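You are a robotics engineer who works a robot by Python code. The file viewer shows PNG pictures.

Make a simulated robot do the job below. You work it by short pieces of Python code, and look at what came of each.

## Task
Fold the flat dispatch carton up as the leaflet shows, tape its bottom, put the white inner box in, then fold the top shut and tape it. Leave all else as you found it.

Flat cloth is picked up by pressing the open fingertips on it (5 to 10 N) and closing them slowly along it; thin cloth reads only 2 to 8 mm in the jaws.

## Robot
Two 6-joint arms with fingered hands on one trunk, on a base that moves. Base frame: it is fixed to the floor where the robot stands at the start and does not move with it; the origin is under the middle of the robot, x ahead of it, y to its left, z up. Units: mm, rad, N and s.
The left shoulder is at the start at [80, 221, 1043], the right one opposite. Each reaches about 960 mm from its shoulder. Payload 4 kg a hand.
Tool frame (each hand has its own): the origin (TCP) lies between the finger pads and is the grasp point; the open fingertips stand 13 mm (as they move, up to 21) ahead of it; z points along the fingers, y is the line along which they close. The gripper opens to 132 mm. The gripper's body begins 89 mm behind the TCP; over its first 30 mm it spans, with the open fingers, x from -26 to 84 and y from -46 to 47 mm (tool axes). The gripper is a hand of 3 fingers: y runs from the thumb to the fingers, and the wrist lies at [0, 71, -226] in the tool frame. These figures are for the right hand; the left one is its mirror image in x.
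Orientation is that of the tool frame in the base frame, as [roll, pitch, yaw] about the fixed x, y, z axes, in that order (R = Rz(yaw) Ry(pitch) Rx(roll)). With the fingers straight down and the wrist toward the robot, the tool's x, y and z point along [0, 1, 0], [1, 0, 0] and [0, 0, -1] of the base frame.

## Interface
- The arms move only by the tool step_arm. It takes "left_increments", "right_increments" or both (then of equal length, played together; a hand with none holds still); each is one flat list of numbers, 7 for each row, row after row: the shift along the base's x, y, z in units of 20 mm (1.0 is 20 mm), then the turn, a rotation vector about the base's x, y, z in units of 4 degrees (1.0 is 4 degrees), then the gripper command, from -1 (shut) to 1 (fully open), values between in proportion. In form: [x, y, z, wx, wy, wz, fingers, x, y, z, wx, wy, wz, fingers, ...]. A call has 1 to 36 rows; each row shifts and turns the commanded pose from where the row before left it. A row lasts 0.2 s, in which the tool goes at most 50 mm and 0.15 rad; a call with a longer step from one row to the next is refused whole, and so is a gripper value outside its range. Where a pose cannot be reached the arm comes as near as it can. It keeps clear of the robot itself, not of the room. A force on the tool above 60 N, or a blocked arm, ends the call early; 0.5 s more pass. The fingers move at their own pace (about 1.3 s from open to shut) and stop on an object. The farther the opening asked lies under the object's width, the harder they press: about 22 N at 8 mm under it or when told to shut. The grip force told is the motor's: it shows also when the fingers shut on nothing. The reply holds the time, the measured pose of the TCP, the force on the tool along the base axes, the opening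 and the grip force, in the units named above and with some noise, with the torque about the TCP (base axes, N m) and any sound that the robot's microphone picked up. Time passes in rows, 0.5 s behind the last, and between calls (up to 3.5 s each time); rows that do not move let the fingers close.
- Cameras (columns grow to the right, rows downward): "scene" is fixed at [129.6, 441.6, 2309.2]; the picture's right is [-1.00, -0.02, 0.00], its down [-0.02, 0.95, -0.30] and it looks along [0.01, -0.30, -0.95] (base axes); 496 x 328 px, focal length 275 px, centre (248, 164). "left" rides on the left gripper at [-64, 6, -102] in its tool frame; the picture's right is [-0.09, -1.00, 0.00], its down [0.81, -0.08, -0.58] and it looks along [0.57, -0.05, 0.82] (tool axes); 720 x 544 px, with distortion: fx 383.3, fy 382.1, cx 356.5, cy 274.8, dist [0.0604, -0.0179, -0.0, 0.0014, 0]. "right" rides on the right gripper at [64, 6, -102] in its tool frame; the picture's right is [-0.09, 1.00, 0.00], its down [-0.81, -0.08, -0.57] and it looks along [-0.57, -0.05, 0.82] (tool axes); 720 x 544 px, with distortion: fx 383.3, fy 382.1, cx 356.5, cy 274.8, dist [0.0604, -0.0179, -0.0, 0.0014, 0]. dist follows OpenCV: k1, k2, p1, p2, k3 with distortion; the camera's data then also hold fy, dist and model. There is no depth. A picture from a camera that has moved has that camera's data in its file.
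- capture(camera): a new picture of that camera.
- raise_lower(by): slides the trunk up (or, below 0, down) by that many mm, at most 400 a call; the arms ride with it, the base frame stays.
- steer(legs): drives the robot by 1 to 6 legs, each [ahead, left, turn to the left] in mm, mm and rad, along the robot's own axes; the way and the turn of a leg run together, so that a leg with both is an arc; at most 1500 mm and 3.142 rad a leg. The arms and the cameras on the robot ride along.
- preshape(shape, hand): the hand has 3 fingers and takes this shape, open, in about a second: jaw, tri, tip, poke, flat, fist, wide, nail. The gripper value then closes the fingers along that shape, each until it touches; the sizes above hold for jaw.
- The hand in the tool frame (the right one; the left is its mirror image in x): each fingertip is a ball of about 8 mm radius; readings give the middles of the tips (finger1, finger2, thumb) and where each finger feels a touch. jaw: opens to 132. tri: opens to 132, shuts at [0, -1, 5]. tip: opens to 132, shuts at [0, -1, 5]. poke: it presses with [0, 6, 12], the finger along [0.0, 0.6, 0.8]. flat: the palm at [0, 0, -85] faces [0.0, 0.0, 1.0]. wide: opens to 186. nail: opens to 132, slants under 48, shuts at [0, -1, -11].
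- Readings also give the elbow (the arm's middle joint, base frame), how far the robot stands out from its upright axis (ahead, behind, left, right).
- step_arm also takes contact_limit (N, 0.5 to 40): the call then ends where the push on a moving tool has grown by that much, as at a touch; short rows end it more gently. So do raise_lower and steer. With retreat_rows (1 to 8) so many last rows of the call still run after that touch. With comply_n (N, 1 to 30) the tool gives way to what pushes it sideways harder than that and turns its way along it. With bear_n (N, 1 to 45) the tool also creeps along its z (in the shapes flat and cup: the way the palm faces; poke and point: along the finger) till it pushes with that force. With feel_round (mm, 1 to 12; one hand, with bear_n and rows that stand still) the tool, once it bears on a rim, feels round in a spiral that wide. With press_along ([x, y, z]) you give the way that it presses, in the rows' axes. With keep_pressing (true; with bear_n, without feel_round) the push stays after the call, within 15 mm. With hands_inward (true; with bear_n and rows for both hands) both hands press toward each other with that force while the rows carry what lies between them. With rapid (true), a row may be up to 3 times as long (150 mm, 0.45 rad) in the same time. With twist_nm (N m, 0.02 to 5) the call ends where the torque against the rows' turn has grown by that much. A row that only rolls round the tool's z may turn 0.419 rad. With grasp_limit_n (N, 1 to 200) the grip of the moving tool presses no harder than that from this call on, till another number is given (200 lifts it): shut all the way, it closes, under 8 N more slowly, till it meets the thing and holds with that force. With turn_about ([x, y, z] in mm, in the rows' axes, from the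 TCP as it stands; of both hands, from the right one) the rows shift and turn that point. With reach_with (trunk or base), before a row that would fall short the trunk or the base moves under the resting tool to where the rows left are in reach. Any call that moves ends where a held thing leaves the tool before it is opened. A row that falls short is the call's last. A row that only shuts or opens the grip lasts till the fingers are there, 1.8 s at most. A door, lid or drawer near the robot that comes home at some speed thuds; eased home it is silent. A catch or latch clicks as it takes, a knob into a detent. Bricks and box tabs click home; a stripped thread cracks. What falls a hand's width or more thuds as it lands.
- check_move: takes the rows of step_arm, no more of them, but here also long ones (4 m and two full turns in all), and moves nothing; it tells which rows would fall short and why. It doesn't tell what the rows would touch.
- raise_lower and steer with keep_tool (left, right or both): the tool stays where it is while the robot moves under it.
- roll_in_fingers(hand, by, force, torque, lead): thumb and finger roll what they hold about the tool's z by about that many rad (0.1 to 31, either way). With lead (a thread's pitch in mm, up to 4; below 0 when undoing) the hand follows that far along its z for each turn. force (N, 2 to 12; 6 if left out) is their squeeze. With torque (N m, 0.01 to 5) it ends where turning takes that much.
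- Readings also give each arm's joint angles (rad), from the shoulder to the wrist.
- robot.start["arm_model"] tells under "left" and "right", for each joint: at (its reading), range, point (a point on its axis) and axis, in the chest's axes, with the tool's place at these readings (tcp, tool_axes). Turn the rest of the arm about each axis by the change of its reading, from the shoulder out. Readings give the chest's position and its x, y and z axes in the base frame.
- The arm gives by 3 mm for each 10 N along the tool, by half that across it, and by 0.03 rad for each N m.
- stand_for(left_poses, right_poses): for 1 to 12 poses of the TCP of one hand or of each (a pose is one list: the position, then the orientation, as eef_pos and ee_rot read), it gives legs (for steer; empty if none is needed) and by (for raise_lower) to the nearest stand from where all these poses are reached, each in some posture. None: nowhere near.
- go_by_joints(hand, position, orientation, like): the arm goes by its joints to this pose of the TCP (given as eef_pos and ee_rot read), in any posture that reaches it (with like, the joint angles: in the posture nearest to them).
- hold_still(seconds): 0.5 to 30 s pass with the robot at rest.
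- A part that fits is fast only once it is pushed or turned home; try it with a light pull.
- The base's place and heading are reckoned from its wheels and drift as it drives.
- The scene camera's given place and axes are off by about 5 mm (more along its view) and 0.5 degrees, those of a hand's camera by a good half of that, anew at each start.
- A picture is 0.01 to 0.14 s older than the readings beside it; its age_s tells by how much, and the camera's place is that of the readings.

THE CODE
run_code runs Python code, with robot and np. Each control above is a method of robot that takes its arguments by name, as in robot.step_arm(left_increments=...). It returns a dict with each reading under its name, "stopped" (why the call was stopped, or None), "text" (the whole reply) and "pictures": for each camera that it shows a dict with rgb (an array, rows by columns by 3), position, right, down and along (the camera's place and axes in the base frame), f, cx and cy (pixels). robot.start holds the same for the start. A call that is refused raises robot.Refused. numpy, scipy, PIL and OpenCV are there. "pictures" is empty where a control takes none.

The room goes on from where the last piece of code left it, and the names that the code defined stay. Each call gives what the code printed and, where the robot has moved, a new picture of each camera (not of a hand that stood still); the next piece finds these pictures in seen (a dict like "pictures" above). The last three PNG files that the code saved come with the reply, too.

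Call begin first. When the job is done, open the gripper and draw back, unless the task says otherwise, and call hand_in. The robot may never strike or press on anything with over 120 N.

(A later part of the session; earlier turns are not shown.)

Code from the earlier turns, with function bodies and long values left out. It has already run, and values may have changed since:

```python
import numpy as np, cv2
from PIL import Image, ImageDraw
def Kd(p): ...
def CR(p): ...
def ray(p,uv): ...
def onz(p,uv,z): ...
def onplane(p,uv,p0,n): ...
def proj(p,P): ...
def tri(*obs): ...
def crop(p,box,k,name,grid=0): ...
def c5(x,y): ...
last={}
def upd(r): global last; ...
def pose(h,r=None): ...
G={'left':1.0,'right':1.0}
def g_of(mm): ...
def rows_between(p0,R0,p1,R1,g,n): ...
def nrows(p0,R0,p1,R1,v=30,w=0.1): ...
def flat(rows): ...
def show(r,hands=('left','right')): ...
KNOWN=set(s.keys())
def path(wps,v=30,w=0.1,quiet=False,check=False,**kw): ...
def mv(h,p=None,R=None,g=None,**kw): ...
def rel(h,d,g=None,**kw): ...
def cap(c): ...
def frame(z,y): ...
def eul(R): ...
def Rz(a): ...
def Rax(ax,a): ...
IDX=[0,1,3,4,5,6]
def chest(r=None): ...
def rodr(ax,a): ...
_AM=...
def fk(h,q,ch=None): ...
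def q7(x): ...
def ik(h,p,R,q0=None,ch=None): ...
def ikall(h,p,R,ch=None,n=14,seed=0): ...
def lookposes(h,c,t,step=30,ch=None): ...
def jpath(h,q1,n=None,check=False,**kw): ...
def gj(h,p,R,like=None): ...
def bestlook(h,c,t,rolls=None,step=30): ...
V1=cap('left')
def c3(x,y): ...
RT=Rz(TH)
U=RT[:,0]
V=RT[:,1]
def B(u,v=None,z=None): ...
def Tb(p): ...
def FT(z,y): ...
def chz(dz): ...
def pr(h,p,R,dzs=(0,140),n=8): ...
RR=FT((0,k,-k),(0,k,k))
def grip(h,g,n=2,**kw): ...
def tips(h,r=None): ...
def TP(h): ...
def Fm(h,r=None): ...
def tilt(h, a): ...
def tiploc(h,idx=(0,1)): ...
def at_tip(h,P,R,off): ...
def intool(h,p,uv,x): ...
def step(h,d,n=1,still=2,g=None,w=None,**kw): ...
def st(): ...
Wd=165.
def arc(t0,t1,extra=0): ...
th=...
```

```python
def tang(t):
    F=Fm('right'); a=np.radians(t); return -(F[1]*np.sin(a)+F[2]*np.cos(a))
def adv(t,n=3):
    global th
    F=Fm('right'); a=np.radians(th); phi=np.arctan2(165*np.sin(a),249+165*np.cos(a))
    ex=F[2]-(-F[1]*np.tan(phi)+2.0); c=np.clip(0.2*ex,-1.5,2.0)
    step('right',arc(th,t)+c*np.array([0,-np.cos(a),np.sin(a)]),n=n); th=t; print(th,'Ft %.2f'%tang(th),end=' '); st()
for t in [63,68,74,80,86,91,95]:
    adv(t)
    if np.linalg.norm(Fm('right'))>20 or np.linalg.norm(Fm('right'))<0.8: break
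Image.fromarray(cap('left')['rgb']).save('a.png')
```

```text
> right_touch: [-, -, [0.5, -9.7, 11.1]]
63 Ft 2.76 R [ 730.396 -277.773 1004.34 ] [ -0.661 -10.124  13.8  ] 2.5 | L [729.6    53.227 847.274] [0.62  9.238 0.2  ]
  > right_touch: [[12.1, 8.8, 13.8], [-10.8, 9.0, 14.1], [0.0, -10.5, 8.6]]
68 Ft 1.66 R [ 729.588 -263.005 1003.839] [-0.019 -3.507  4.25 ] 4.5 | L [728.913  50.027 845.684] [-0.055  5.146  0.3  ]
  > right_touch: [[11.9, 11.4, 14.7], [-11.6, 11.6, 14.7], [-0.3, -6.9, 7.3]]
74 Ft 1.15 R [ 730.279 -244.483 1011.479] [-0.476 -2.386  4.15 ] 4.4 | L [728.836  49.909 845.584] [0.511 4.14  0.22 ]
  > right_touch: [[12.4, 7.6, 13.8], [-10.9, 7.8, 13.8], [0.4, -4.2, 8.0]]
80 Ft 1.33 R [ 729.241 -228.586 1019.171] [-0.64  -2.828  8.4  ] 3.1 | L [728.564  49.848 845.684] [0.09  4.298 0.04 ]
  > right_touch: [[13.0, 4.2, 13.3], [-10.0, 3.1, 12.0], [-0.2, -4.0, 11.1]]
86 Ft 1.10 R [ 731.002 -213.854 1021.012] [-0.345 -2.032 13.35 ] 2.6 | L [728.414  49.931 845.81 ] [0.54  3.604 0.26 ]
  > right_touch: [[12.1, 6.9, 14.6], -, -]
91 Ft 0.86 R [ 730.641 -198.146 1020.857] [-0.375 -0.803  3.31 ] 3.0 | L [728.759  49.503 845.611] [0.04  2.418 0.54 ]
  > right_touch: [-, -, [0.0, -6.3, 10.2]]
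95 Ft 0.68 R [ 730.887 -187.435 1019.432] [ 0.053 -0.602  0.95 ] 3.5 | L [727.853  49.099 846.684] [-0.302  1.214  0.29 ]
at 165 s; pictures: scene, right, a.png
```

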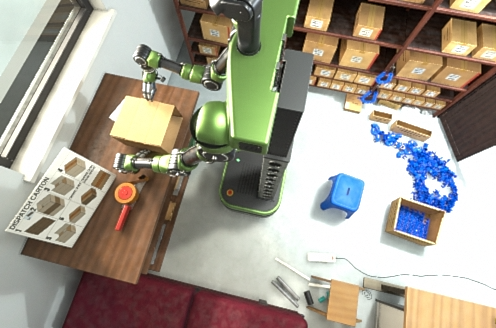

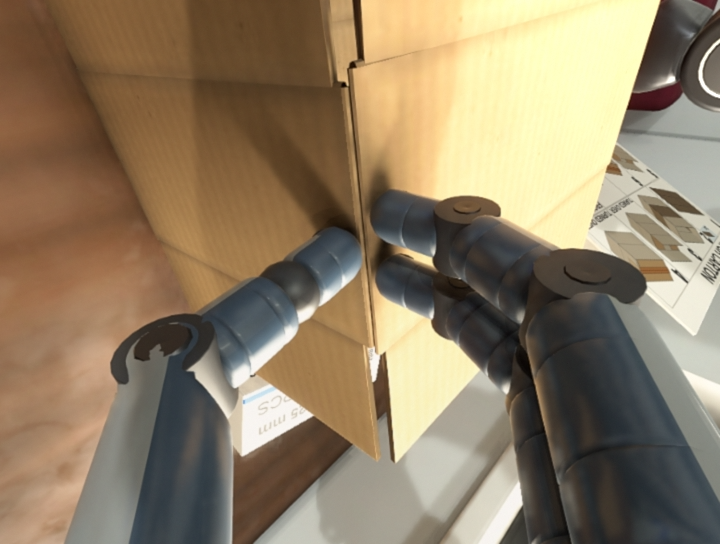

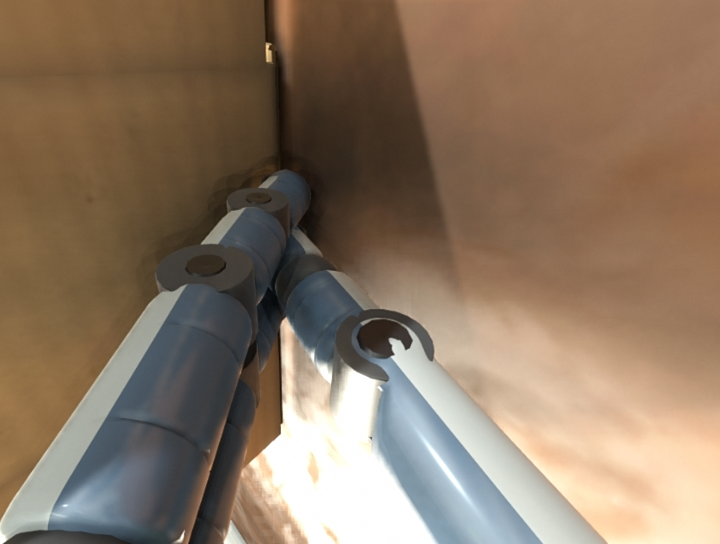

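```python
p=seen['right']
def onu(p,uv,u): return Tb(onplane(p,uv,B(u,0,0),U))
def onv(p,uv,v): return Tb(onplane(p,uv,B(0,v,0),V))
def onzt(p,uv,z): return Tb(onz(p,uv,z))
b1=onzt(p,(78,75),839); b2=onzt(p,(157,243),839); print(b1,b2)
c2=onu(p,(368,345),b2[0]); c1=onu(p,(345,86),b1[0]); print(c1,c2, np.degrees(np.arctan2(c2[2]-839,b2[1]-c2[1])))
for t in [90,85,80,74,68,60]:
    step('right',arc(th,t),n=3); th=t; print(th,'Ft %.2f'%tang(th),end=' '); st()
```

```text
[ 683.691 -203.91   839.   ] [ 781.846 -204.334  839.   ]
[ 683.691 -177.536 1008.493] [ 781.846 -181.722 1010.799] 97.49820402076317
  > right_touch: [[12.0, 7.9, 14.0], [-11.5, 7.9, 12.5], -]
90 Ft 0.34 R [ 728.981 -198.799 1020.47 ] [ 0.612 -0.343  2.1  ] 3.3 | L [728.172  48.001 847.973] [-0.413  0.762  0.93 ]
  > right_touch: [[11.7, 8.5, 14.0], [-10.7, 7.9, 15.1], -]
85 Ft 0.59 R [ 730.343 -215.408 1020.571] [ 0.856 -0.977  4.36 ] 3.2 | L [728.193  47.903 847.973] [-0.05   1.031  0.56 ]
  > right_touch: [[11.7, 8.1, 13.8], [-10.2, 7.7, 14.0], -]
80 Ft 0.03 R [ 729.817 -228.955 1019.634] [ 0.646 -0.653  3.55 ] 2.6 | L [728.213  47.805 847.973] [-0.075  0.904  0.38 ]
  > right_touch: [[11.8, 6.7, 14.7], [-11.3, 7.4, 14.7], -]
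74 Ft 0.33 R [ 728.585 -248.941 1014.706] [ 0.616 -1.69   4.7  ] 2.8 | L [728.009  47.654 847.916] [-0.101  0.735  0.36 ]
  > right_touch: [[12.1, 7.3, 14.1], [-10.7, 8.5, 14.6], -]
68 Ft 0.01 R [ 728.88  -264.211 1011.454] [-1.125 -2.459  6.07 ] 2.6 | L [727.884  47.515 848.016] [-0.149  1.164  0.   ]
  > right_touch: [[11.6, 8.1, 13.6], [-11.1, 7.8, 12.9], [-0.3, -4.5, 10.2]]
60 Ft -0.10 R [ 728.599 -285.222  999.447] [ 0.446 -3.88   6.93 ] 3.0 | L [728.989  46.621 848.716] [-0.27   0.414  0.41 ]
at 173 s; pictures: scene, right
```

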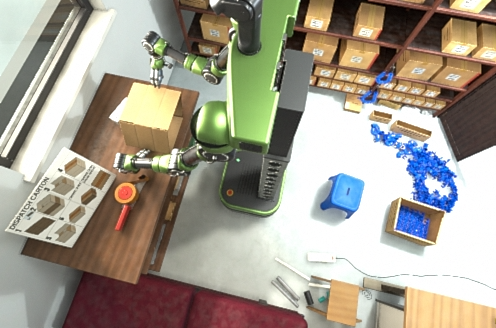

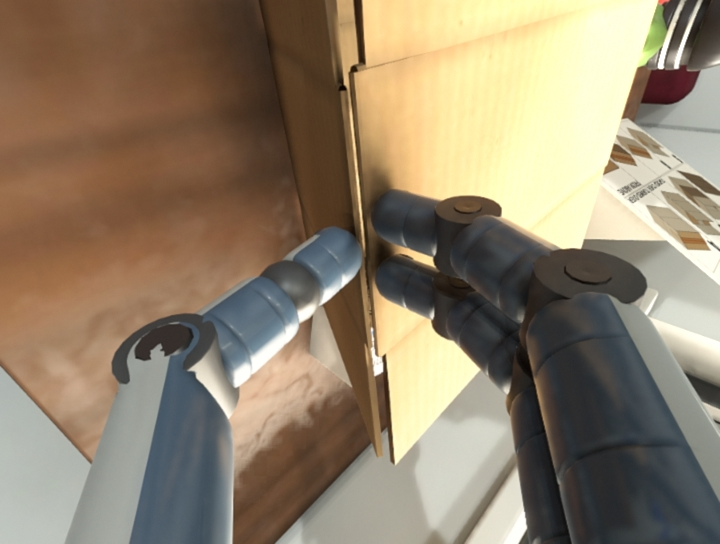

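```python
for t in [68,76,84,92,98,103]:
    adv(t)
step('left',(0,45,12),n=4); st()
for t in [108,113,118]:
    adv(t)
Image.fromarray(cap('left')['rgb']).save('a.png')
```

```text
> right_touch: [[12.2, 8.1, 13.5], [-11.9, 7.5, 14.6], [0.0, -3.6, 8.6]]
68 Ft 0.43 R [ 729.617 -262.961 1009.953] [-1.097 -2.249  4.42 ] 3.6 | L [728.954  47.033 848.516] [-0.105  0.754 -0.41 ]
  > right_touch: [[11.2, 7.7, 14.5], [-12.3, 5.7, 12.3], [-0.6, -3.6, 8.8]]
76 Ft 0.48 R [ 729.653 -241.195 1015.824] [-0.325 -1.293  3.19 ] 3.0 | L [730.237  48.728 847.716] [ 0.034  1.314 -0.35 ]
  > right_touch: [-, -, [0.0, -5.1, 10.8]]
84 Ft 0.65 R [ 729.095 -218.312 1021.102] [-0.472 -0.68   0.27 ] 2.5 | L [730.376  48.553 847.716] [-0.52   0.934  0.25 ]
  > right_touch: [-, -, [-0.3, -4.6, 10.8]]
92 Ft 1.23 R [ 729.877 -195.373 1020.531] [-0.119 -1.25  -0.51 ] 1.8 | L [730.258  48.631 847.616] [-0.246  0.991  0.23 ]
  > right_touch: [-, -, [1.4, -5.7, 10.4]]
98 Ft 0.83 R [ 730.892 -177.574 1019.437] [ 0.205 -0.795  0.33 ] 3.9 | L [730.356  48.651 847.716] [-0.384  0.523 -0.06 ]
  > right_touch: [-, -, [3.8, -9.6, 14.4]]
103 Ft 0.97 R [ 730.176 -163.206 1016.583] [ 0.136 -0.901  0.43 ] 1.6 | L [730.237  48.728 847.616] [ 0.048  1.052 -0.05 ]
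  > right_touch: [-, -, [4.6, -11.1, 14.5]]
R [ 729.981 -163.596 1016.312] [-0.147 -0.919  0.45 ] 2.8 | L [730.175  92.424 859.416] [ 0.467  0.209 -0.09 ]
  > right_touch: [-, -, [4.8, -10.7, 15.6]]
108 Ft 0.93 R [ 731.238 -151.357 1011.32 ] [ 0.142 -0.634  1.05 ] 3.3 | L [730.175  92.424 859.316] [ 0.297  0.439 -0.33 ]
  > right_touch: [-, -, [5.2, -12.2, 15.1]]
113 Ft 0.54 R [ 731.141 -136.33  1005.084] [ 0.159 -0.324  0.61 ] 1.7 | L [730.175  92.424 859.316] [-0.311 -0.075 -0.49 ]
  > right_touch: [[11.7, 8.2, 13.3], [-11.2, 8.3, 13.3], -]
118 Ft 0.72 R [ 730.606 -122.503  999.418] [-0.112  0.048  1.63 ] 4.1 | L [730.037  92.599 859.416] [ 0.046 -0.368 -0.02 ]
at 184 s; pictures: scene, right, left, a.png
```

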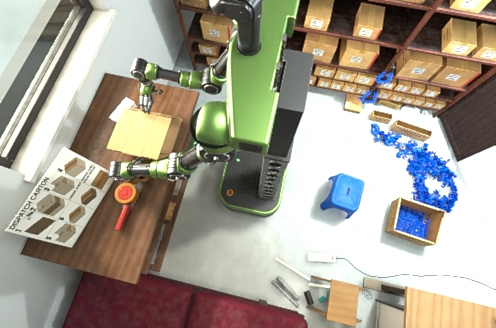

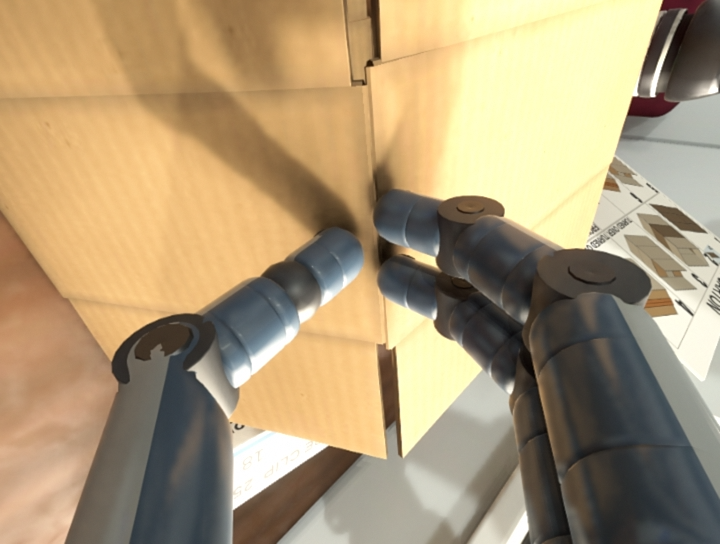

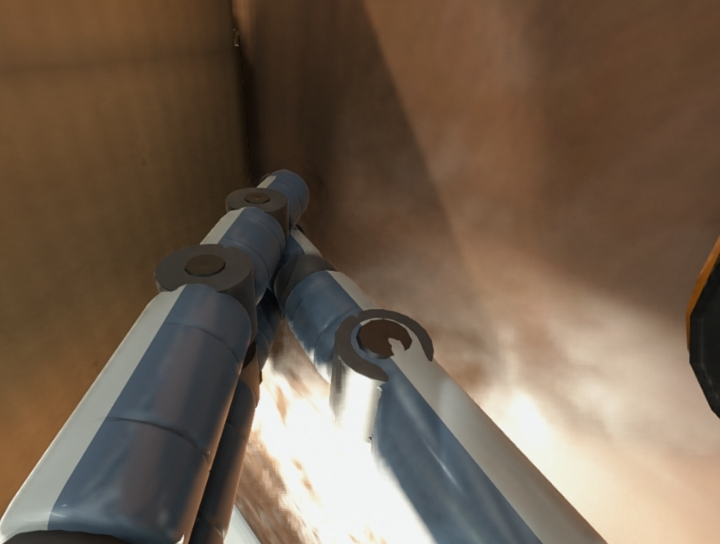

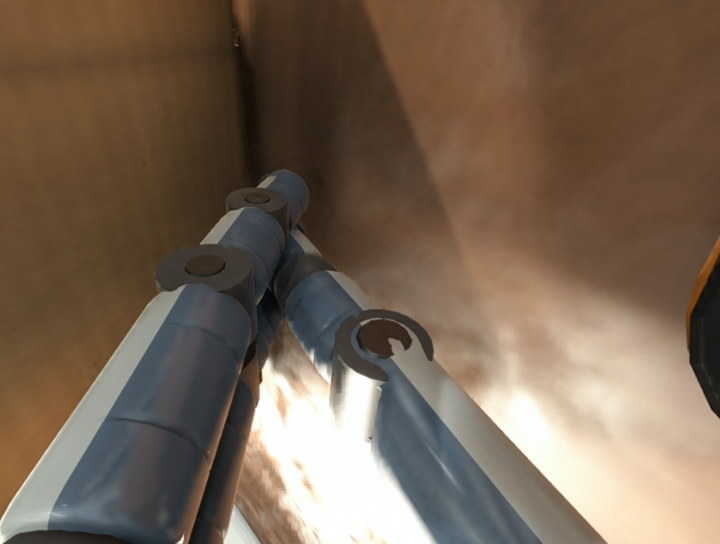

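```python
p=seen['right']
def meas(p,bpx,cpx):
    b2=onzt(p,bpx,839); c2=onu(p,cpx,b2[0]); print(b2,c2,'theta',np.degrees(np.arctan2(c2[2]-839,b2[1]-c2[1])),'W',np.linalg.norm(c2-b2))
meas(p,(68,298),(380,345))
r=path({'left':[(pose('left')[0]+B(0,15,50),),(pose('left')[0]+B(-20,80,170),)]})
```

```text
[ 784.851 -198.015  839.   ] [ 784.851 -115.395  994.764] theta 117.94212729142664 W 176.3194543764817
left pos [ 735.6   52.  1023.9] rot [ 2.356 -0.002 -0.203] F [-0.1, -0.1, 0.6] open 0.0 gf 0.0
  > right_touch: [[12.2, 7.6, 13.9], [-11.2, 8.3, 14.0], -]
  > left joints allow a turn about the tool's z of: [1.222, -0.175]
  > stops so far: 1
at 187 s; pictures: scene, left
```

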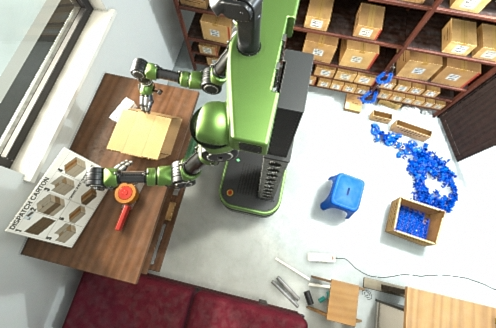

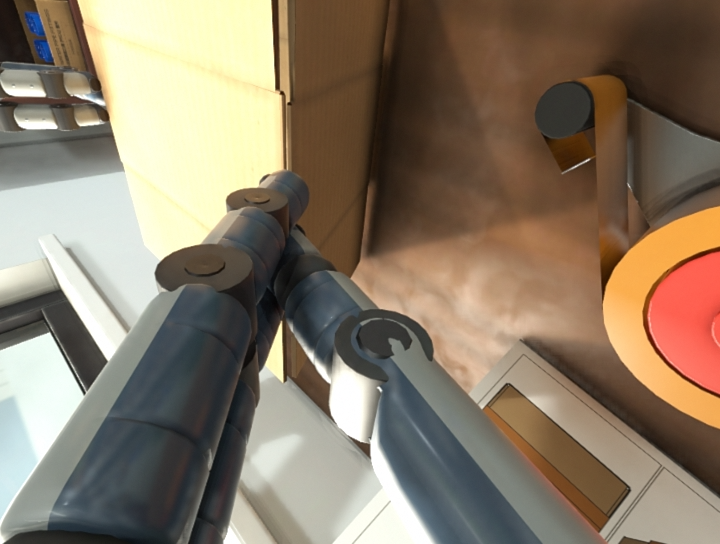

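```python
V6=seen['left']
adv(122)
for t in [115,108,100,92,84]:
    a=np.radians(t)
    step('right',arc(th,t)+1.2*np.array([0,-np.cos(a),np.sin(a)]),n=3); th=t; print(th,'Ft %.2f'%tang(th),end=' '); st()
step('right',(0,-70,70),n=6); st()
```

```text
> right_touch: [-, [-10.7, 8.6, 14.0], -]
122 Ft 0.22 R [ 731.602 -113.541  993.23 ] [-0.205  0.152  0.66 ] 4.4 | L [ 709.684  171.399 1029.716] [ 0.092 -0.297  0.01 ]
  > right_touch: [-, -, [4.9, -11.2, 13.5]]
115 Ft 0.27 R [ 729.916 -130.348 1004.999] [-0.268 -0.331 -0.08 ] 4.9 | L [ 709.704  171.301 1029.816] [-0.051 -0.051  0.14 ]
108 Ft 0.50 R [ 731.692 -149.282 1011.899] [ 0.383 -0.421  0.31 ] 4.9 | L [ 709.704  171.301 1029.816] [-0.21   0.273  0.14 ]
100 Ft -0.01 R [ 729.582 -170.654 1020.499] [-0.394 -0.02  -0.16 ] 4.9 | L [ 709.772  171.217 1029.687] [-0.593 -0.194  0.1  ]
92 Ft 0.06 R [ 730.708 -194.828 1022.699] [ 0.248 -0.061 -0.09 ] 4.9 | L [ 709.674  171.197 1029.787] [0.19  0.264 0.   ]
84 Ft 0.45 R [ 729.751 -217.388 1024.4  ] [ 0.16  -0.426 -0.22 ] 4.9 | L [ 709.596  171.079 1029.787] [-0.217 -0.137 -0.17 ]
  > right hand out of reach, approached as far as the arm can: row 5 (row 5: joint 5 at its end (1 is at the shoulder); short by 9.0 mm and 0.0 rad)
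R [ 730.276 -269.67  1076.699] [ 0.155  0.236 -0.9  ] 4.9 | L [ 708.782  172.544 1030.487] [-0.189 -1.06   1.1  ]
at 195 s; pictures: scene, right
```

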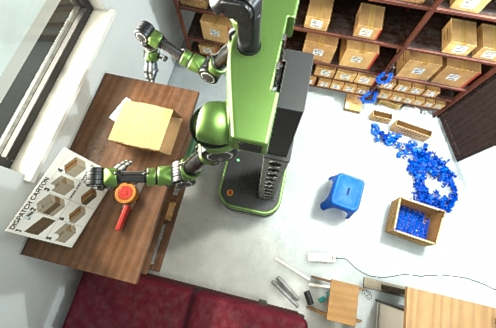

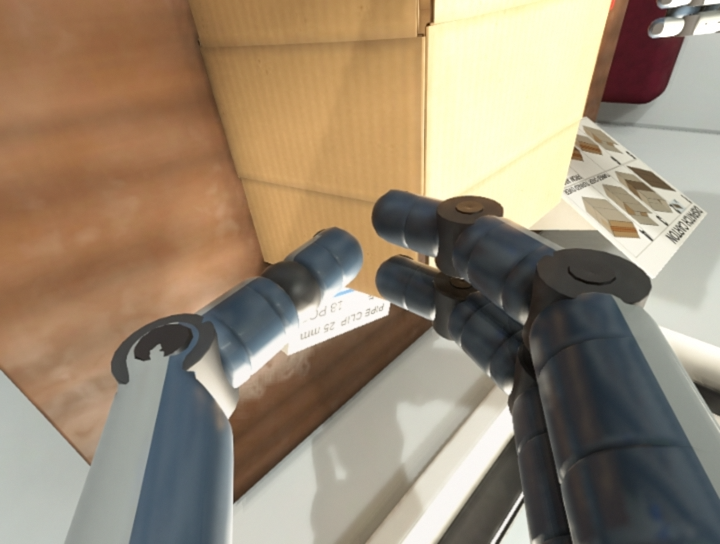

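```python
p=seen['right']; pl=cap('left')
meas(p,(200,45),(421,38))
print(onzt(p,(242,178),839))
Image.fromarray(pl['rgb']).save('a.png')
```

```text
[ 681.996 -192.913  839.   ] [ 681.996 -179.084 1026.964] theta 94.20791332395895 W 188.47180813541226
[ 782.201 -190.279  839.   ]
at 195 s; pictures: a.png
```

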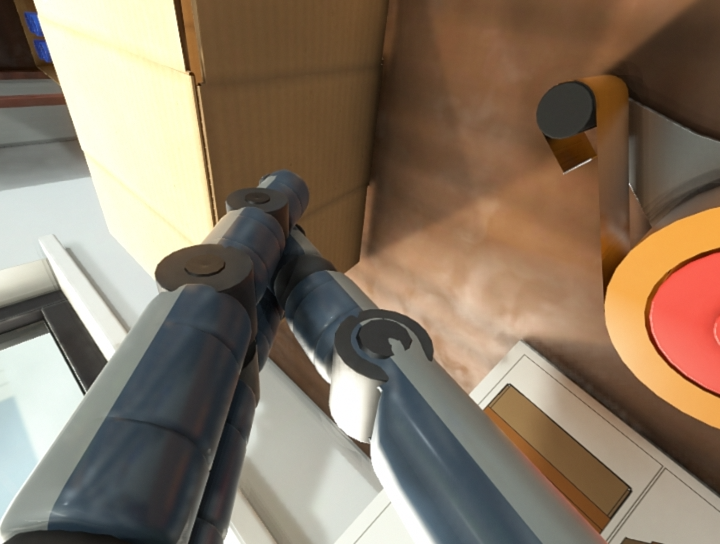

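```python
print('C',onzt(p,(421,38),1010),'A',onzt(pl,(385,62),839),onzt(pl,(371,185),839),'D',onzt(pl,(195,75),1010))
r=upd(robot.preshape(shape='jaw',hand='left')); G['left']=1
L=[o for o in lookposes('left',B(470,130,1150),B(700,-60,930)) if o[3][5]<0 and o[4]>0.15]
for o in L: print(o[0],Tb(o[1]),o[3],o[4])
```

```text
C [ 684.339 -157.056 1010.   ] A [682.67   43.155 839.   ] [782.871  44.404 839.   ] D [ 680.807   77.53  1010.   ]
240 [ 547.777   75.622 1077.278] [-0.573 -0.628  0.     2.353 -1.182 -0.648 -2.052] 0.21
at 196 s; pictures: scene, left
```

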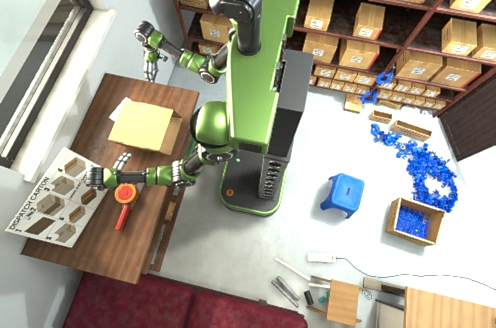

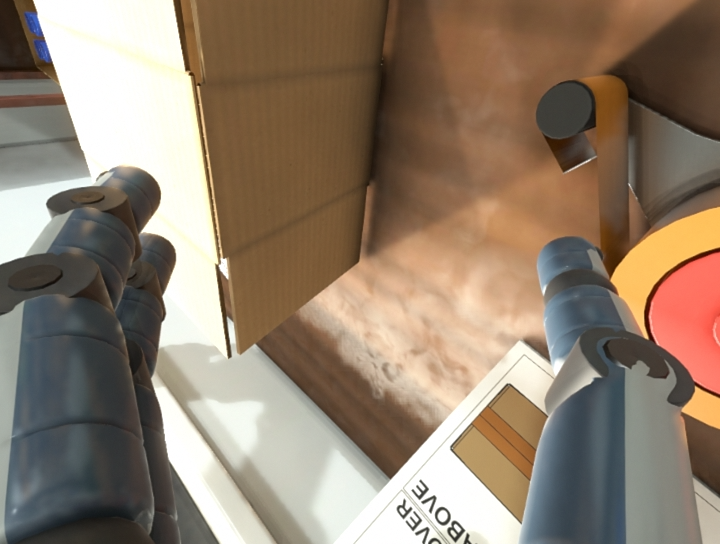

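```python
offF=tiploc('right')
r=path({'right':[(at_tip('right',(731,-147,1040),RR,offF),RR)]},quiet=True)
step('right',(0,0,-30),n=10,still=0,contact_limit=2.5); step('right',(0,0,0)); st(); print(tips('right'))
Wd=172.; th=101.6
def adv2(t,n=3,fz=4.0):
    global th
    F=Fm('right'); a=np.radians(th); c=np.clip(0.25*(F[2]-fz),-1.5,2.0)
    step('right',arc(th,t)+c*np.array([0,-np.cos(a),np.sin(a)]),n=n); th=t; print(th,'Ft %.2f'%tang(th),end=' '); st()
for t in [101.6,98,92,86,80,74,69,66]: adv2(t)
```

```text
STOP stopped in row 4 (right hand): the force on the tool changed by as much as was asked; the commanded pose now l
  > right_touch: [-, -, [4.1, -11.6, 13.0]]
  > right_touch: [-, -, [3.6, -12.8, 12.1]]
R [ 732.659 -150.905 1028.669] [-0.57   0.433  2.94 ] 4.6 | L [ 709.105  145.093 1073.603] [0.089 0.11  0.07 ]
[[ 720.576 -145.168 1033.029]
 [ 744.38  -146.592 1033.013]
 [ 733.022 -160.954 1019.965]]
  > right_touch: [-, -, [2.2, -13.0, 12.4]]
101.6 Ft 0.25 R [ 731.369 -151.58  1029.669] [-0.848  0.641  4.37 ] 3.6 | L [ 709.057  145.093 1073.603] [-0.57   0.535 -0.2  ]
  > right_touch: [-, -, [3.4, -13.8, 11.6]]
98 Ft -0.15 R [ 732.48  -162.477 1032.351] [-0.318  0.649  3.54 ] 5.2 | L [ 709.203  145.114 1073.603] [ 0.079  0.159 -0.09 ]
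  > right_touch: [-, -, [3.1, -13.0, 11.9]]
92 Ft -0.15 R [ 732.178 -181.032 1033.64 ] [-1.212  0.331  5.13 ] 4.6 | L [ 708.979  144.975 1073.703] [ 0.045 -0.021  0.09 ]
  > right_touch: [-, -, [3.2, -13.4, 12.8]]
86 Ft -0.13 R [ 732.481 -198.328 1033.74 ] [-1.881 -0.287  5.94 ] 2.9 | L [ 708.888  144.829 1073.747] [ 0.116 -0.068  0.01 ]
  > right_touch: [-, -, [3.3, -14.6, 12.5]]
80 Ft 0.08 R [ 733.272 -217.982 1031.89 ] [ 0.229 -1.352  7.18 ] 3.6 | L [ 708.908  144.731 1073.747] [ 0.228 -0.116  0.27 ]
  > right_touch: [-, -, [1.8, -14.4, 12.4]]
74 Ft -0.50 R [ 733.205 -235.968 1028.491] [-1.05  -1.392  6.68 ] 4.3 | L [ 708.712  144.69  1073.847] [-0.118 -0.269 -0.23 ]
  > right_touch: [-, -, [3.2, -15.5, 12.9]]
69 Ft -0.99 R [ 732.655 -250.372 1023.149] [-0.045 -0.867  5.03 ] 3.4 | L [ 709.04   144.633 1073.747] [0.313 0.361 0.02 ]
  > right_touch: [-, -, [2.6, -13.7, 13.5]]
66 Ft -0.49 R [ 731.599 -258.42  1020.933] [ 0.065 -1.151  3.78 ] 4.3 | L [ 708.989  144.535 1073.748] [0.168 0.127 0.18 ]
at 209 s; pictures: scene, right
```

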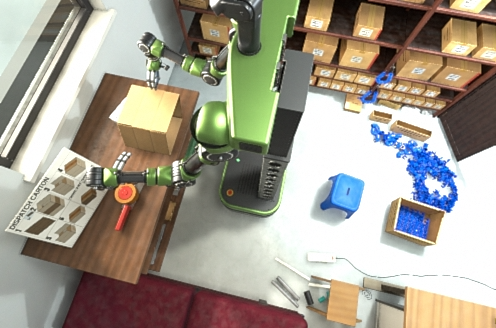

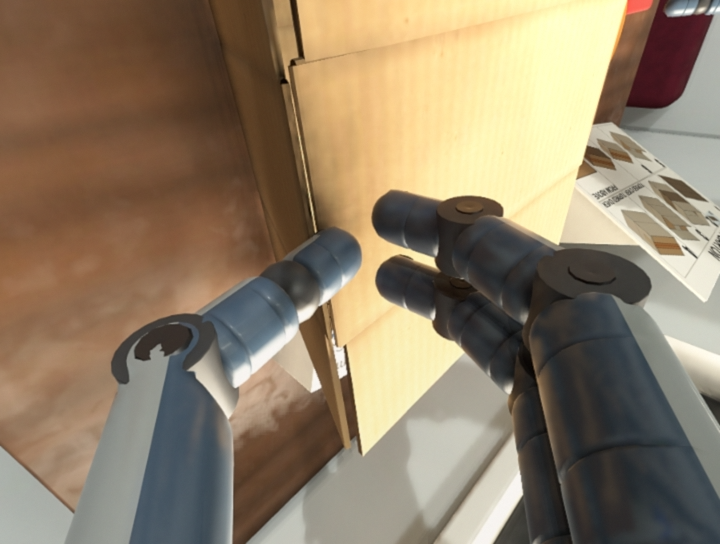

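```python
for t in [72,79,86]: adv2(t,fz=2.0)
step('right',(0,0,15),n=4); step('right',(0,-30,25),n=3); st()
p=cap('right'); pl=cap('left'); Image.fromarray(pl['rgb']).save('a.png')
```

```text
> right_touch: [-, -, [2.7, -14.1, 12.8]]
72 Ft -0.89 R [ 733.021 -241.584 1027.028] [0.88  0.039 2.76 ] 4.1 | L [ 709.319  144.694 1073.548] [ 0.037  0.314 -0.02 ]
  > right_touch: [-, -, [3.5, -13.9, 12.6]]
79 Ft -0.02 R [ 731.683 -219.269 1031.921] [-0.781 -0.468  2.53 ] 2.7 | L [ 709.082  144.849 1073.548] [-0.01  -0.247  0.21 ]
86 Ft 0.16 R [ 732.172 -200.478 1033.721] [-0.042 -0.192  0.45 ] 2.9 | L [ 709.201  144.772 1073.548] [ 0.002 -0.061  0.05 ]
R [ 732.546 -230.288 1074.571] [ 0.038 -0.38   0.14 ] 3.1 | L [ 709.319  144.694 1073.548] [-0.018 -0.014 -0.09 ]
at 215 s; pictures: scene, right, a.png
```

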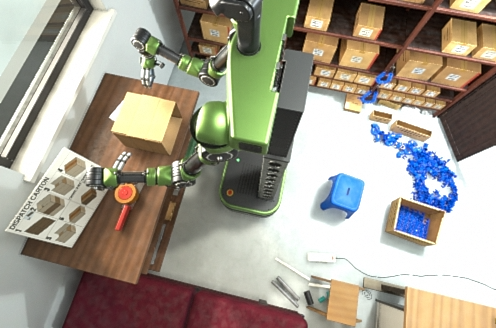

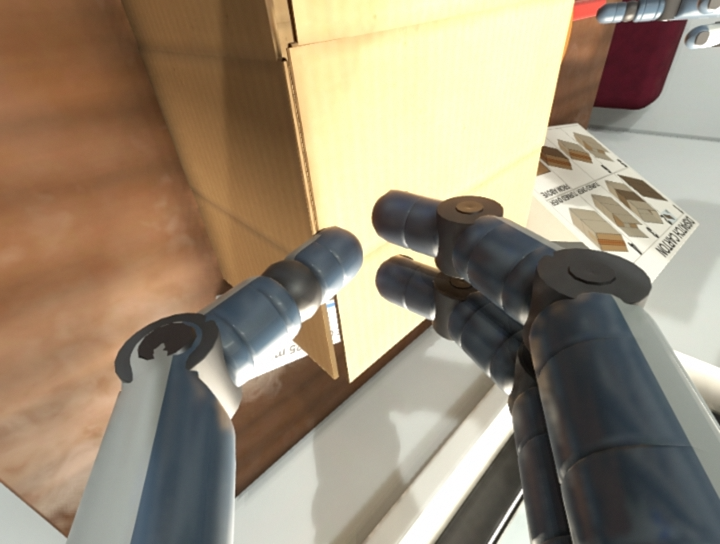

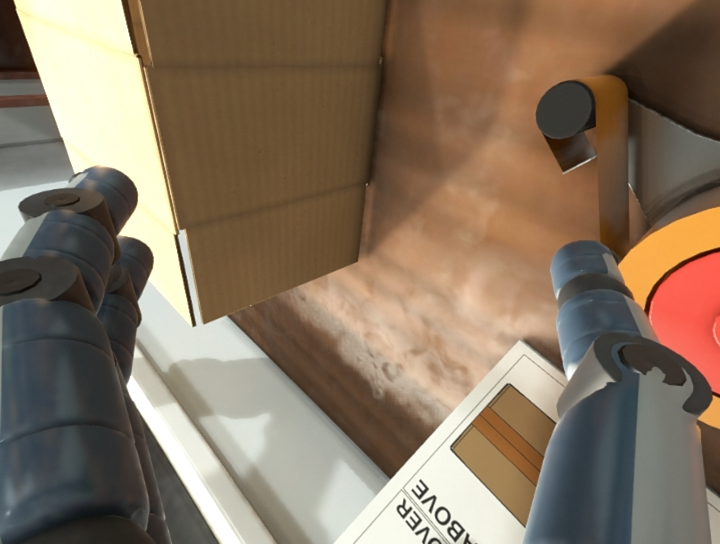

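```python
print('B',onzt(p,(152,62),839),onzt(p,(190,184),839),'C',onzt(p,(289,47),1013),onzt(p,(335,290),1013),'farflap',onzt(p,(349,382),1013))
print('A',onzt(pl,(383,60),839),onzt(pl,(369,183),839),'D',onzt(pl,(140,56),1013),onzt(pl,(177,235),1013),'farflap',onzt(pl,(192,326),1013))
for name,h,ps,z in [('R','right',[(730,-205,925),(730,-205,990)],(0,1,0)),('L','left',[(730,55,925),(730,55,990)],(0,-1,0))]:
    for a in (-45,0,45,90,135,180):
        y=(np.sin(np.radians(a)),0,np.cos(np.radians(a)))
        for P in ps:
            print(name,a,P[2],end=''); pr(h,P,FT(z,y),dzs=(0,),n=6)
```

```text
B [ 692.671 -188.921  839.   ] [ 777.247 -193.03   839.   ] C [ 681.077 -200.932 1013.   ] [ 798.733 -196.31  1013.   ] farflap [ 878.201 -195.854 1013.   ]
A [681.605  41.086 839.   ] [781.816  41.866 839.   ] D [ 681.215   24.743 1013.   ] [ 789.462   23.041 1013.   ] farflap [ 881.05    15.686 1013.   ]
R -45 925   dz 0 [([0.29, 0.53, 0.45, 1.29, -1.12, -2.95], 0.05), ([0.29, 0.53, 0.45, -1.86, 1.12, 0.19], 0.41)]
R -45 990   dz 0 [([0.29, 0.35, 0.97, 1.15, -1.24, -2.6], 0.4), ([0.29, 0.35, 0.97, -1.99, 1.24, 0.54], 0.77)]
R 0 925   dz 0 []
R 0 990   dz 0 [([0.26, 0.51, 0.78, 0.84, -1.58, -1.95], 0.43), ([0.27, 0.51, 0.78, -2.31, 1.58, 1.19], 0.43)]
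R 45 925   dz 0 []
R 45 990   dz 0 []
R 90 925   dz 0 []
R 90 990   dz 0 []
R 135 925   dz 0 []
R 135 990   dz 0 []
R 180 925   dz 0 []
R 180 990   dz 0 []
L -45 925   dz 0 [([0.27, 0.56, 0.39, 1.3, -1.11, -2.98], 0.02), ([0.27, 0.57, 0.38, -1.84, 1.11, 0.16], 0.35)]
L -45 990   dz 0 [([0.27, 0.36, 0.95, 1.15, -1.23, -2.61], 0.39), ([0.27, 0.36, 0.95, -1.99, 1.23, 0.53], 0.78)]
L 0 925   dz 0 []
L 0 990   dz 0 [([0.24, 0.53, 0.75, 0.84, -1.57, -1.95], 0.44), ([0.24, 0.53, 0.75, -2.31, 1.57, 1.19], 0.44)]
L 45 925   dz 0 []
L 45 990   dz 0 []
L 90 925   dz 0 []
L 90 990   dz 0 []
L 135 925   dz 0 []
L 135 990   dz 0 []
L 180 925   dz 0 []
L 180 990   dz 0 []
at 215 s; pictures: none, as the robot has not moved
```

```python
def ortho(p,u0,u1,v0,v1,z,k=3):
    us=np.arange(u1,u0,-1/k); vs=np.arange(v1,v0,-1/k)
    VV,UU=np.meshgrid(vs,us); P=np.stack([UU,VV,np.full_like(UU,z)],-1).reshape(-1,3)@RT.T
    uv=proj(p,P).reshape(*UU.shape,2).astype('float32')
    im=Image.fromarray(cv2.remap(p['rgb'],uv[...,0],uv[...,1],cv2.INTER_CUBIC)); d=ImageDraw.Draw(im)
    for u in range(int(np.ceil(u0/20)*20),int(u1),20):
        d.text((2,(u1-u)*k-5),str(u),fill=(255,255,0))
        for v in range(int(np.ceil(v0/20)*20),int(v1),20):
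            d.ellipse([(v1-v)*k-1,(u1-u)*k-1,(v1-v)*k+1,(u1-u)*k+1],fill=(0,255,255))
    for v in range(int(np.ceil(v0/20)*20),int(v1),20): d.text(((v1-v)*k-8,2),str(v),fill=(255,255,0))
    return im
ortho(V1,650,810,170,500,895,4).save('a.png'); ortho(V1,650,810,170,500,880,4).save('b.png'); ortho(pl,650,780,180,320,895,7).save('c.png')
```

```text
at 215 s; pictures: a.png, b.png, c.png
```

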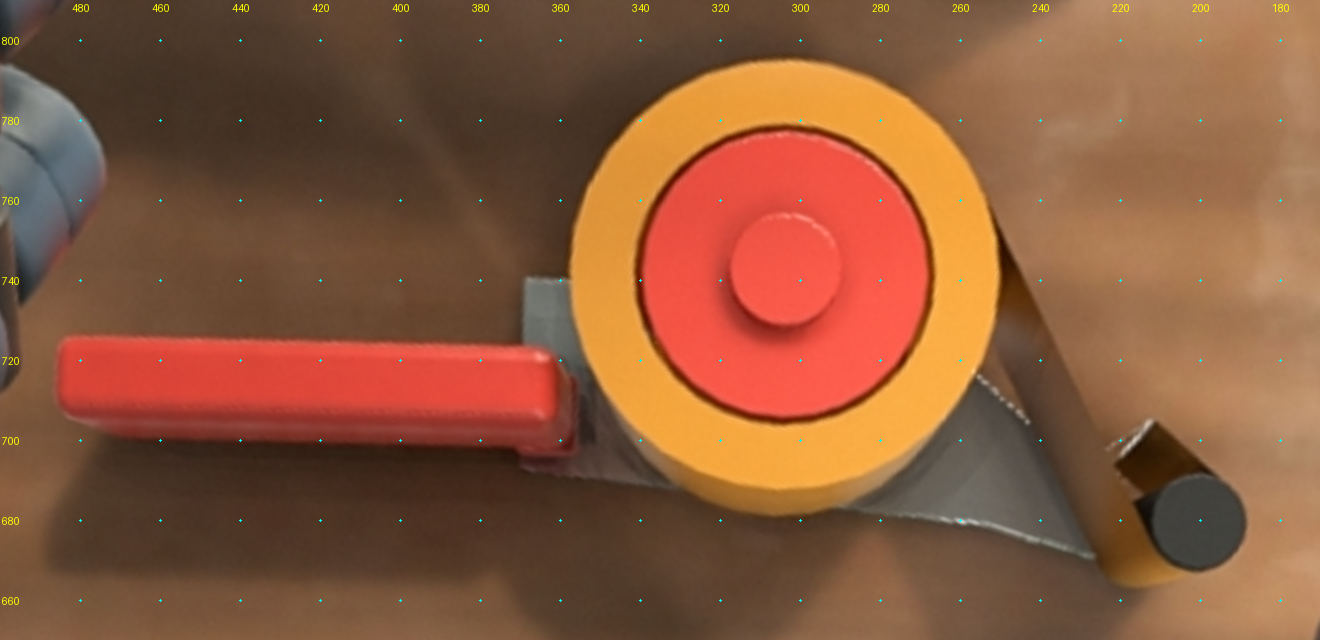

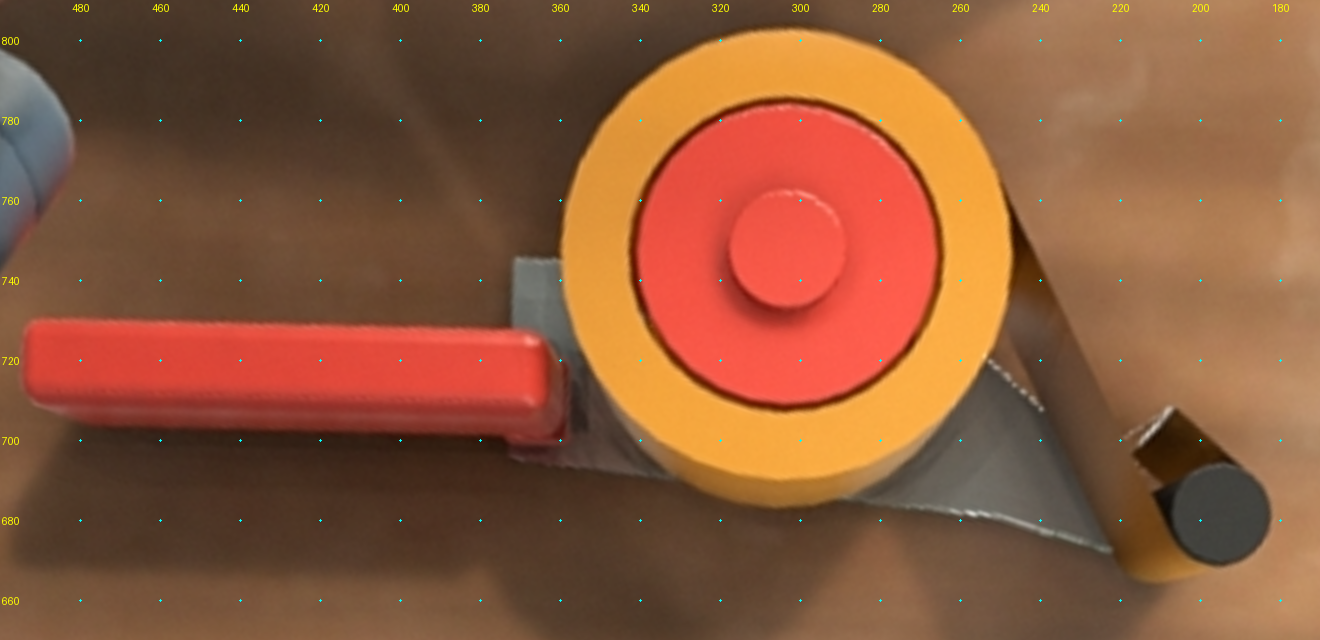

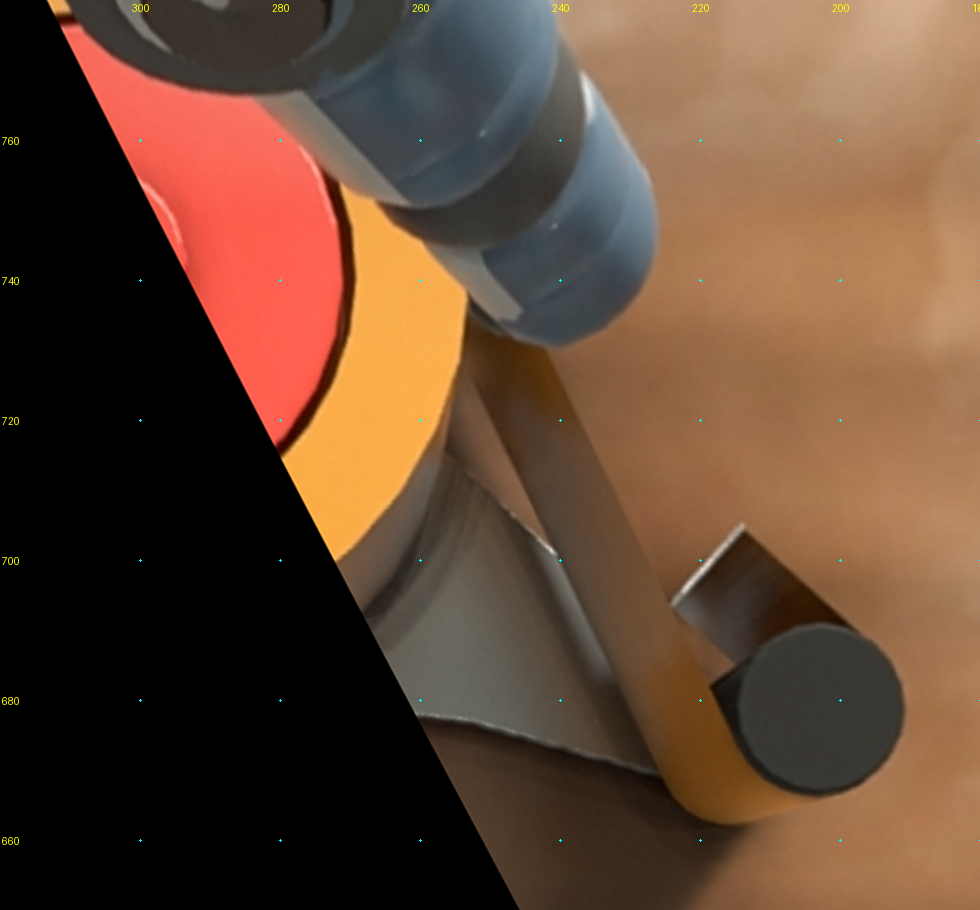

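```python
lib5=r'''
def fkJ(h,q,ch):
    m=_AM[h]; R=ch[1].copy();t=ch[0].copy();P=[];A=[]
    for i in IDX:
        P.append(R@m['pt'][i]+t);A.append(R@m['ax'][i])
        Ri=rodr(m['ax'][i],q[i]-m['at'][i]); t=R@(m['pt'][i]-Ri@m['pt'][i])+t;R=R@Ri
    p=R@m['tcp']+t;A=np.array(A);P=np.array(P)
    return p,R@m['R'],np.vstack([np.cross(A,p-P).T,200*A.T])
def rv(M):
    c=np.clip((np.trace(M)-1)/2,-1,1);a=np.arccos(c);w=np.array([M[2,1]-M[1,2],M[0,2]-M[2,0],M[1,0]-M[0,1]])
    n=np.linalg.norm(w); return w/n*a if n>1e-9 else w*0
def ikf(h,p,R,q0,ch=None,it=25):
    ch=ch or chest(); q=np.array(q0,float); lo,hi=_AM[h]['rg'][IDX].T
    for _ in range(it):
        a,b,J=fkJ(h,q,ch); e=np.r_[p-a,200*rv(R@b.T)]; n=np.linalg.norm(e)
        if n<0.3: break
        d=J.T@np.linalg.solve(J@J.T+25*np.eye(6),e); m=np.abs(d).max()
        q[IDX]+=d*min(1,0.6/m)
    x=q[IDX]; mg=np.minimum(x-lo,hi-x); mg[2]=min(hi[2]-x[2],x[2]-0.35)
    return q,n,float(mg.min())
def seeds(h,p,R,ch):
    out=[]
    for j4,j5,j6 in [(0,-1.2,0),(0,-1.2,2),(0,-1.2,-2),(1.5,-1.2,1.5),(-1.5,-1.2,-1.5),(1.5,-1.2,-1.5)]:
        q,e,m=ikf(h,p,R,[0,0.4,0,1.4,j4,j5,j6],ch,30)
        if e<1:
            for fl in (0,1):
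                x=q.copy()
                if fl: x[4]+=np.pi;x[5]=-x[5];x[6]+=np.pi
                x=(x+np.pi)%(2*np.pi)-np.pi
                x,e,m=ikf(h,p,R,x,ch,15)
                if e<1 and x[3]>0.25 and not any(np.abs(x-o).max()<.05 for o in out): out.append(x)
            if out: break
    return out
def track(h,poses,ch=None,q0=None):
    ch=ch or chest(); best=(-9,None)
    for q in ([np.array(q0,float)] if q0 is not None else seeds(h,*poses[0],ch)):
        Q=[];mm=9
        for p,R in poses:
            q,e,m=ikf(h,p,R,q,ch); Q.append(q); mm=min(mm,m if e<1 else -5,abs(q[5])-0.1)
            if mm<-1: break
        if mm>best[0]: best=(mm,np.array(Q))
    return best
def chat(u,v,z): return (B(u,v,z),RT)
def gunframe(t,phi):
    c,s_=np.cos(np.radians(phi)),np.sin(np.radians(phi)); t=np.array(t,float); Zz=np.array([0,0,1.])
    hh=Zz*c+t*s_; b=-t*c+Zz*s_; return np.array([hh,b,np.cross(hh,b)]).T
'''
open('lib5.py','w').write(lib5); exec(lib5)
def gripT(gam,sy,hd=190):
    z=np.array([-np.sin(np.radians(gam)),0,np.cos(np.radians(gam))]); return np.array([hd,34,0.]),frame(z,[0,sy,0])
def gunpath(c,t,zt,gp):
    t=np.array(t,float); c=np.array([c[0],c[1],zt],float)
    K=[(-135,-45,-8),(-135,10,-8),(-60,12,10),(0,12,30),(70,12,50),(135,10,62),(135,-55,62),(140,-55,32)]
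    out=[]
    for a,z,phi in K:
        Gf=gunframe(t,phi); out.append((B(c+a*t+[0,0,z]+Gf@gp[0]),RT@Gf@gp[1]))
    return out
import time; t0=time.time(); res=[]
for h in ('left','right'):
  for sy in (1,-1):
    for gam in (0,35):
      for ang in range(-60,240,30):
        t=(np.cos(np.radians(ang)),np.sin(np.radians(ang)),0); best=(-9,)
        for bu in (60,200):
          for bv in (-260,-80,100):
            for cz in (1300,1560):
                m,Qs=track(h,gunpath((740,-80),t,1029,gripT(gam,sy)),chat(bu,bv,cz))
                if m>best[0]: best=(round(m,2),bu,bv,cz,np.round(Qs[0][IDX],1).tolist())
        if best[0]>0.15: print(h,'sy',sy,'gam',gam,'ang',ang,best)
print(time.time()-t0)
```

```text
left sy 1 gam 0 ang 30 (np.float64(0.31), 200, 100, 1560, [-1.2, -0.1, 1.7, -1.7, -0.9, -0.1])
left sy 1 gam 0 ang 60 (0.64, 60, 100, 1300, [-1.1, 0.7, 1.4, -1.5, -1.3, -0.6])
left sy 1 gam 0 ang 90 (np.float64(0.47), 60, -260, 1560, [-0.7, 0.3, 1.2, -1.7, -1.4, -0.0])
left sy 1 gam 35 ang 60 (0.33, 200, -80, 1560, [-1.2, 0.1, 1.9, -1.2, -1.6, -0.9])
left sy 1 gam 35 ang 90 (0.36, 60, -260, 1560, [-0.7, 0.4, 1.4, -1.2, -1.6, -0.8])
left sy -1 gam 0 ang 30 (0.28, 200, 100, 1300, [-0.8, 0.2, 2.2, -2.2, 1.2, -2.2])
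left sy -1 gam 0 ang 60 (np.float64(0.64), 60, 100, 1300, [-0.9, 0.6, 1.7, 0.5, -0.8, 1.1])
left sy -1 gam 0 ang 90 (np.float64(0.38), 60, -80, 1300, [-0.7, 0.5, 1.7, -0.1, -0.8, 1.5])
left sy -1 gam 0 ang 120 (0.51, 200, -80, 1560, [-0.9, 0.5, 0.9, 1.6, 0.8, -0.0])
left sy -1 gam 0 ang 150 (0.23, 200, -260, 1560, [-0.6, 0.5, 1.0, 1.6, 0.9, -0.1])
left sy -1 gam 0 ang 180 (0.18, 200, -260, 1300, [-0.4, 0.9, 1.1, 1.8, 1.4, -0.5])
left sy -1 gam 35 ang 60 (0.39, 60, 100, 1300, [-0.9, 0.9, 1.5, 0.3, -1.4, 1.6])
left sy -1 gam 35 ang 90 (0.59, 60, -80, 1560, [-0.7, 0.5, 1.3, 0.0, -0.8, 1.8])
left sy -1 gam 35 ang 120 (0.51, 60, -260, 1560, [-0.5, 0.6, 1.2, -0.3, -0.8, 2.2])
right sy 1 gam 0 ang 60 (np.float64(0.23), 200, 100, 1560, [0.5, -0.6, 2.1, 1.8, -0.7, -0.2])
right sy 1 gam 0 ang 90 (np.float64(0.39), 200, -80, 1560, [0.2, -0.4, 1.9, 1.7, -0.9, 0.0])
right sy 1 gam 0 ang 120 (0.71, 60, -260, 1300, [-0.1, 0.6, 1.6, 1.4, -1.1, 0.7])
right sy 1 gam 0 ang 150 (0.26, 200, -260, 1300, [-0.1, 0.7, 1.4, 1.7, -1.6, 0.6])
right sy 1 gam 35 ang 90 (0.45, 60, 100, 1560, [0.5, 0.3, 1.6, 1.2, -1.5, 0.9])
right sy 1 gam 35 ang 120 (0.35, 60, -80, 1560, [0.2, 0.6, 1.1, 1.2, -1.6, 0.7])
right sy 1 gam 35 ang 150 (0.22, 200, -260, 1560, [-0.2, 0.7, 0.9, 1.2, -1.7, 0.5])
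right sy -1 gam 0 ang 90 (0.35, 60, 100, 1300, [0.2, 0.3, 2.2, -0.6, -1.0, -1.1])
right sy -1 gam 0 ang 120 (0.59, 60, -260, 1300, [-0.4, 0.5, 1.7, -0.7, -0.9, -0.9])
right sy -1 gam 0 ang 150 (0.4, 200, 100, 1560, [0.4, 0.4, 1.2, -1.7, 0.8, 0.2])
right sy -1 gam 0 ang 180 (0.32, 200, -80, 1560, [0.0, 0.7, 0.7, -1.5, 0.9, -0.1])
right sy -1 gam 0 ang 210 (0.26, 200, -80, 1300, [-0.1, 1.1, 0.7, -1.7, 1.3, 0.3])
right sy -1 gam 35 ang 90 (0.19, 60, 100, 1300, [0.2, 0.6, 2.1, -0.4, -1.7, -1.7])
right sy -1 gam 35 ang 120 (0.56, 60, 100, 1560, [0.3, 0.5, 1.4, 0.1, -0.8, -2.0])
right sy -1 gam 35 ang 150 (0.58, 60, -260, 1300, [-0.3, 1.1, 1.1, 0.0, -1.1, -1.9])
right sy -1 gam 35 ang 180 (np.float64(0.25), 200, -260, 1560, [-0.3, 0.8, 0.8, 0.6, -0.7, -2.6])
25.717933177947998
at 215 s; pictures: none, as the robot has not moved
```

```python
cb=Tb(last['chest position']); print(cb)
def sideR(h,a):
    return FT((0,1 if h=='right' else -1,0),(np.sin(np.radians(a)),0,np.cos(np.radians(a))))
for cz in (1250,1350,1430,1500):
    ch=(np.array([*chest()[0][:2],cz]),chest()[1])
    for a0 in (20,0,-20,-45,-70,-90,-110):
        out=[]
        for h,v in (('right',-205),('left',52)):
            P=[(B(730,v,975),sideR(h,a0))]+[(B(730,v,1050),sideR(h,a0-d)) for d in (0,30,60,90)]+[(B(730,v,975),sideR(h,a0-90))]
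            m,Qs=track(h,P,ch); out.append((round(float(m),2),None if Qs is None else np.round(Qs[0][IDX],1).tolist()))
        if min(o[0] for o in out)>0.1: print(cz,a0,out)
print(last['right_joint angles'],last['left_joint angles'])
```

```text
[ 134.679  -75.354 1500.4  ]
[0.101, 0.431, 0.0, 1.576, 0.094, -2.004, -1.627] [0.312, 0.414, 0.0, 1.45, 0.089, -1.885, -1.864]
at 215 s; pictures: none, as the robot has not moved
```

```python
for cz in (1250,1400):
    ch=(np.array([*chest()[0][:2],cz]),chest()[1])
    for a in range(45,-226,-22):
        print(cz,a,[[(np.round(q[IDX],1).tolist()) for q in seeds(h,B(730,v,1000),sideR(h,a),ch)][:2] for h,v in (('right',-205),)])
```

```text
1250 45 [[]]
1250 23 [[]]
1250 1 [[]]
1250 -21 [[]]
1250 -43 [[]]
1250 -65 [[]]
1250 -87 [[]]
1250 -109 [[]]
1250 -131 [[]]
1250 -153 [[]]
1250 -175 [[]]
1250 -197 [[]]
1250 -219 [[]]
1400 45 [[]]
1400 23 [[]]
1400 1 [[]]
1400 -21 [[]]
1400 -43 [[]]
1400 -65 [[]]
1400 -87 [[]]
1400 -109 [[]]
1400 -131 [[]]
1400 -153 [[]]
1400 -175 [[]]
1400 -197 [[]]
1400 -219 [[]]
at 215 s; pictures: none, as the robot has not moved
```

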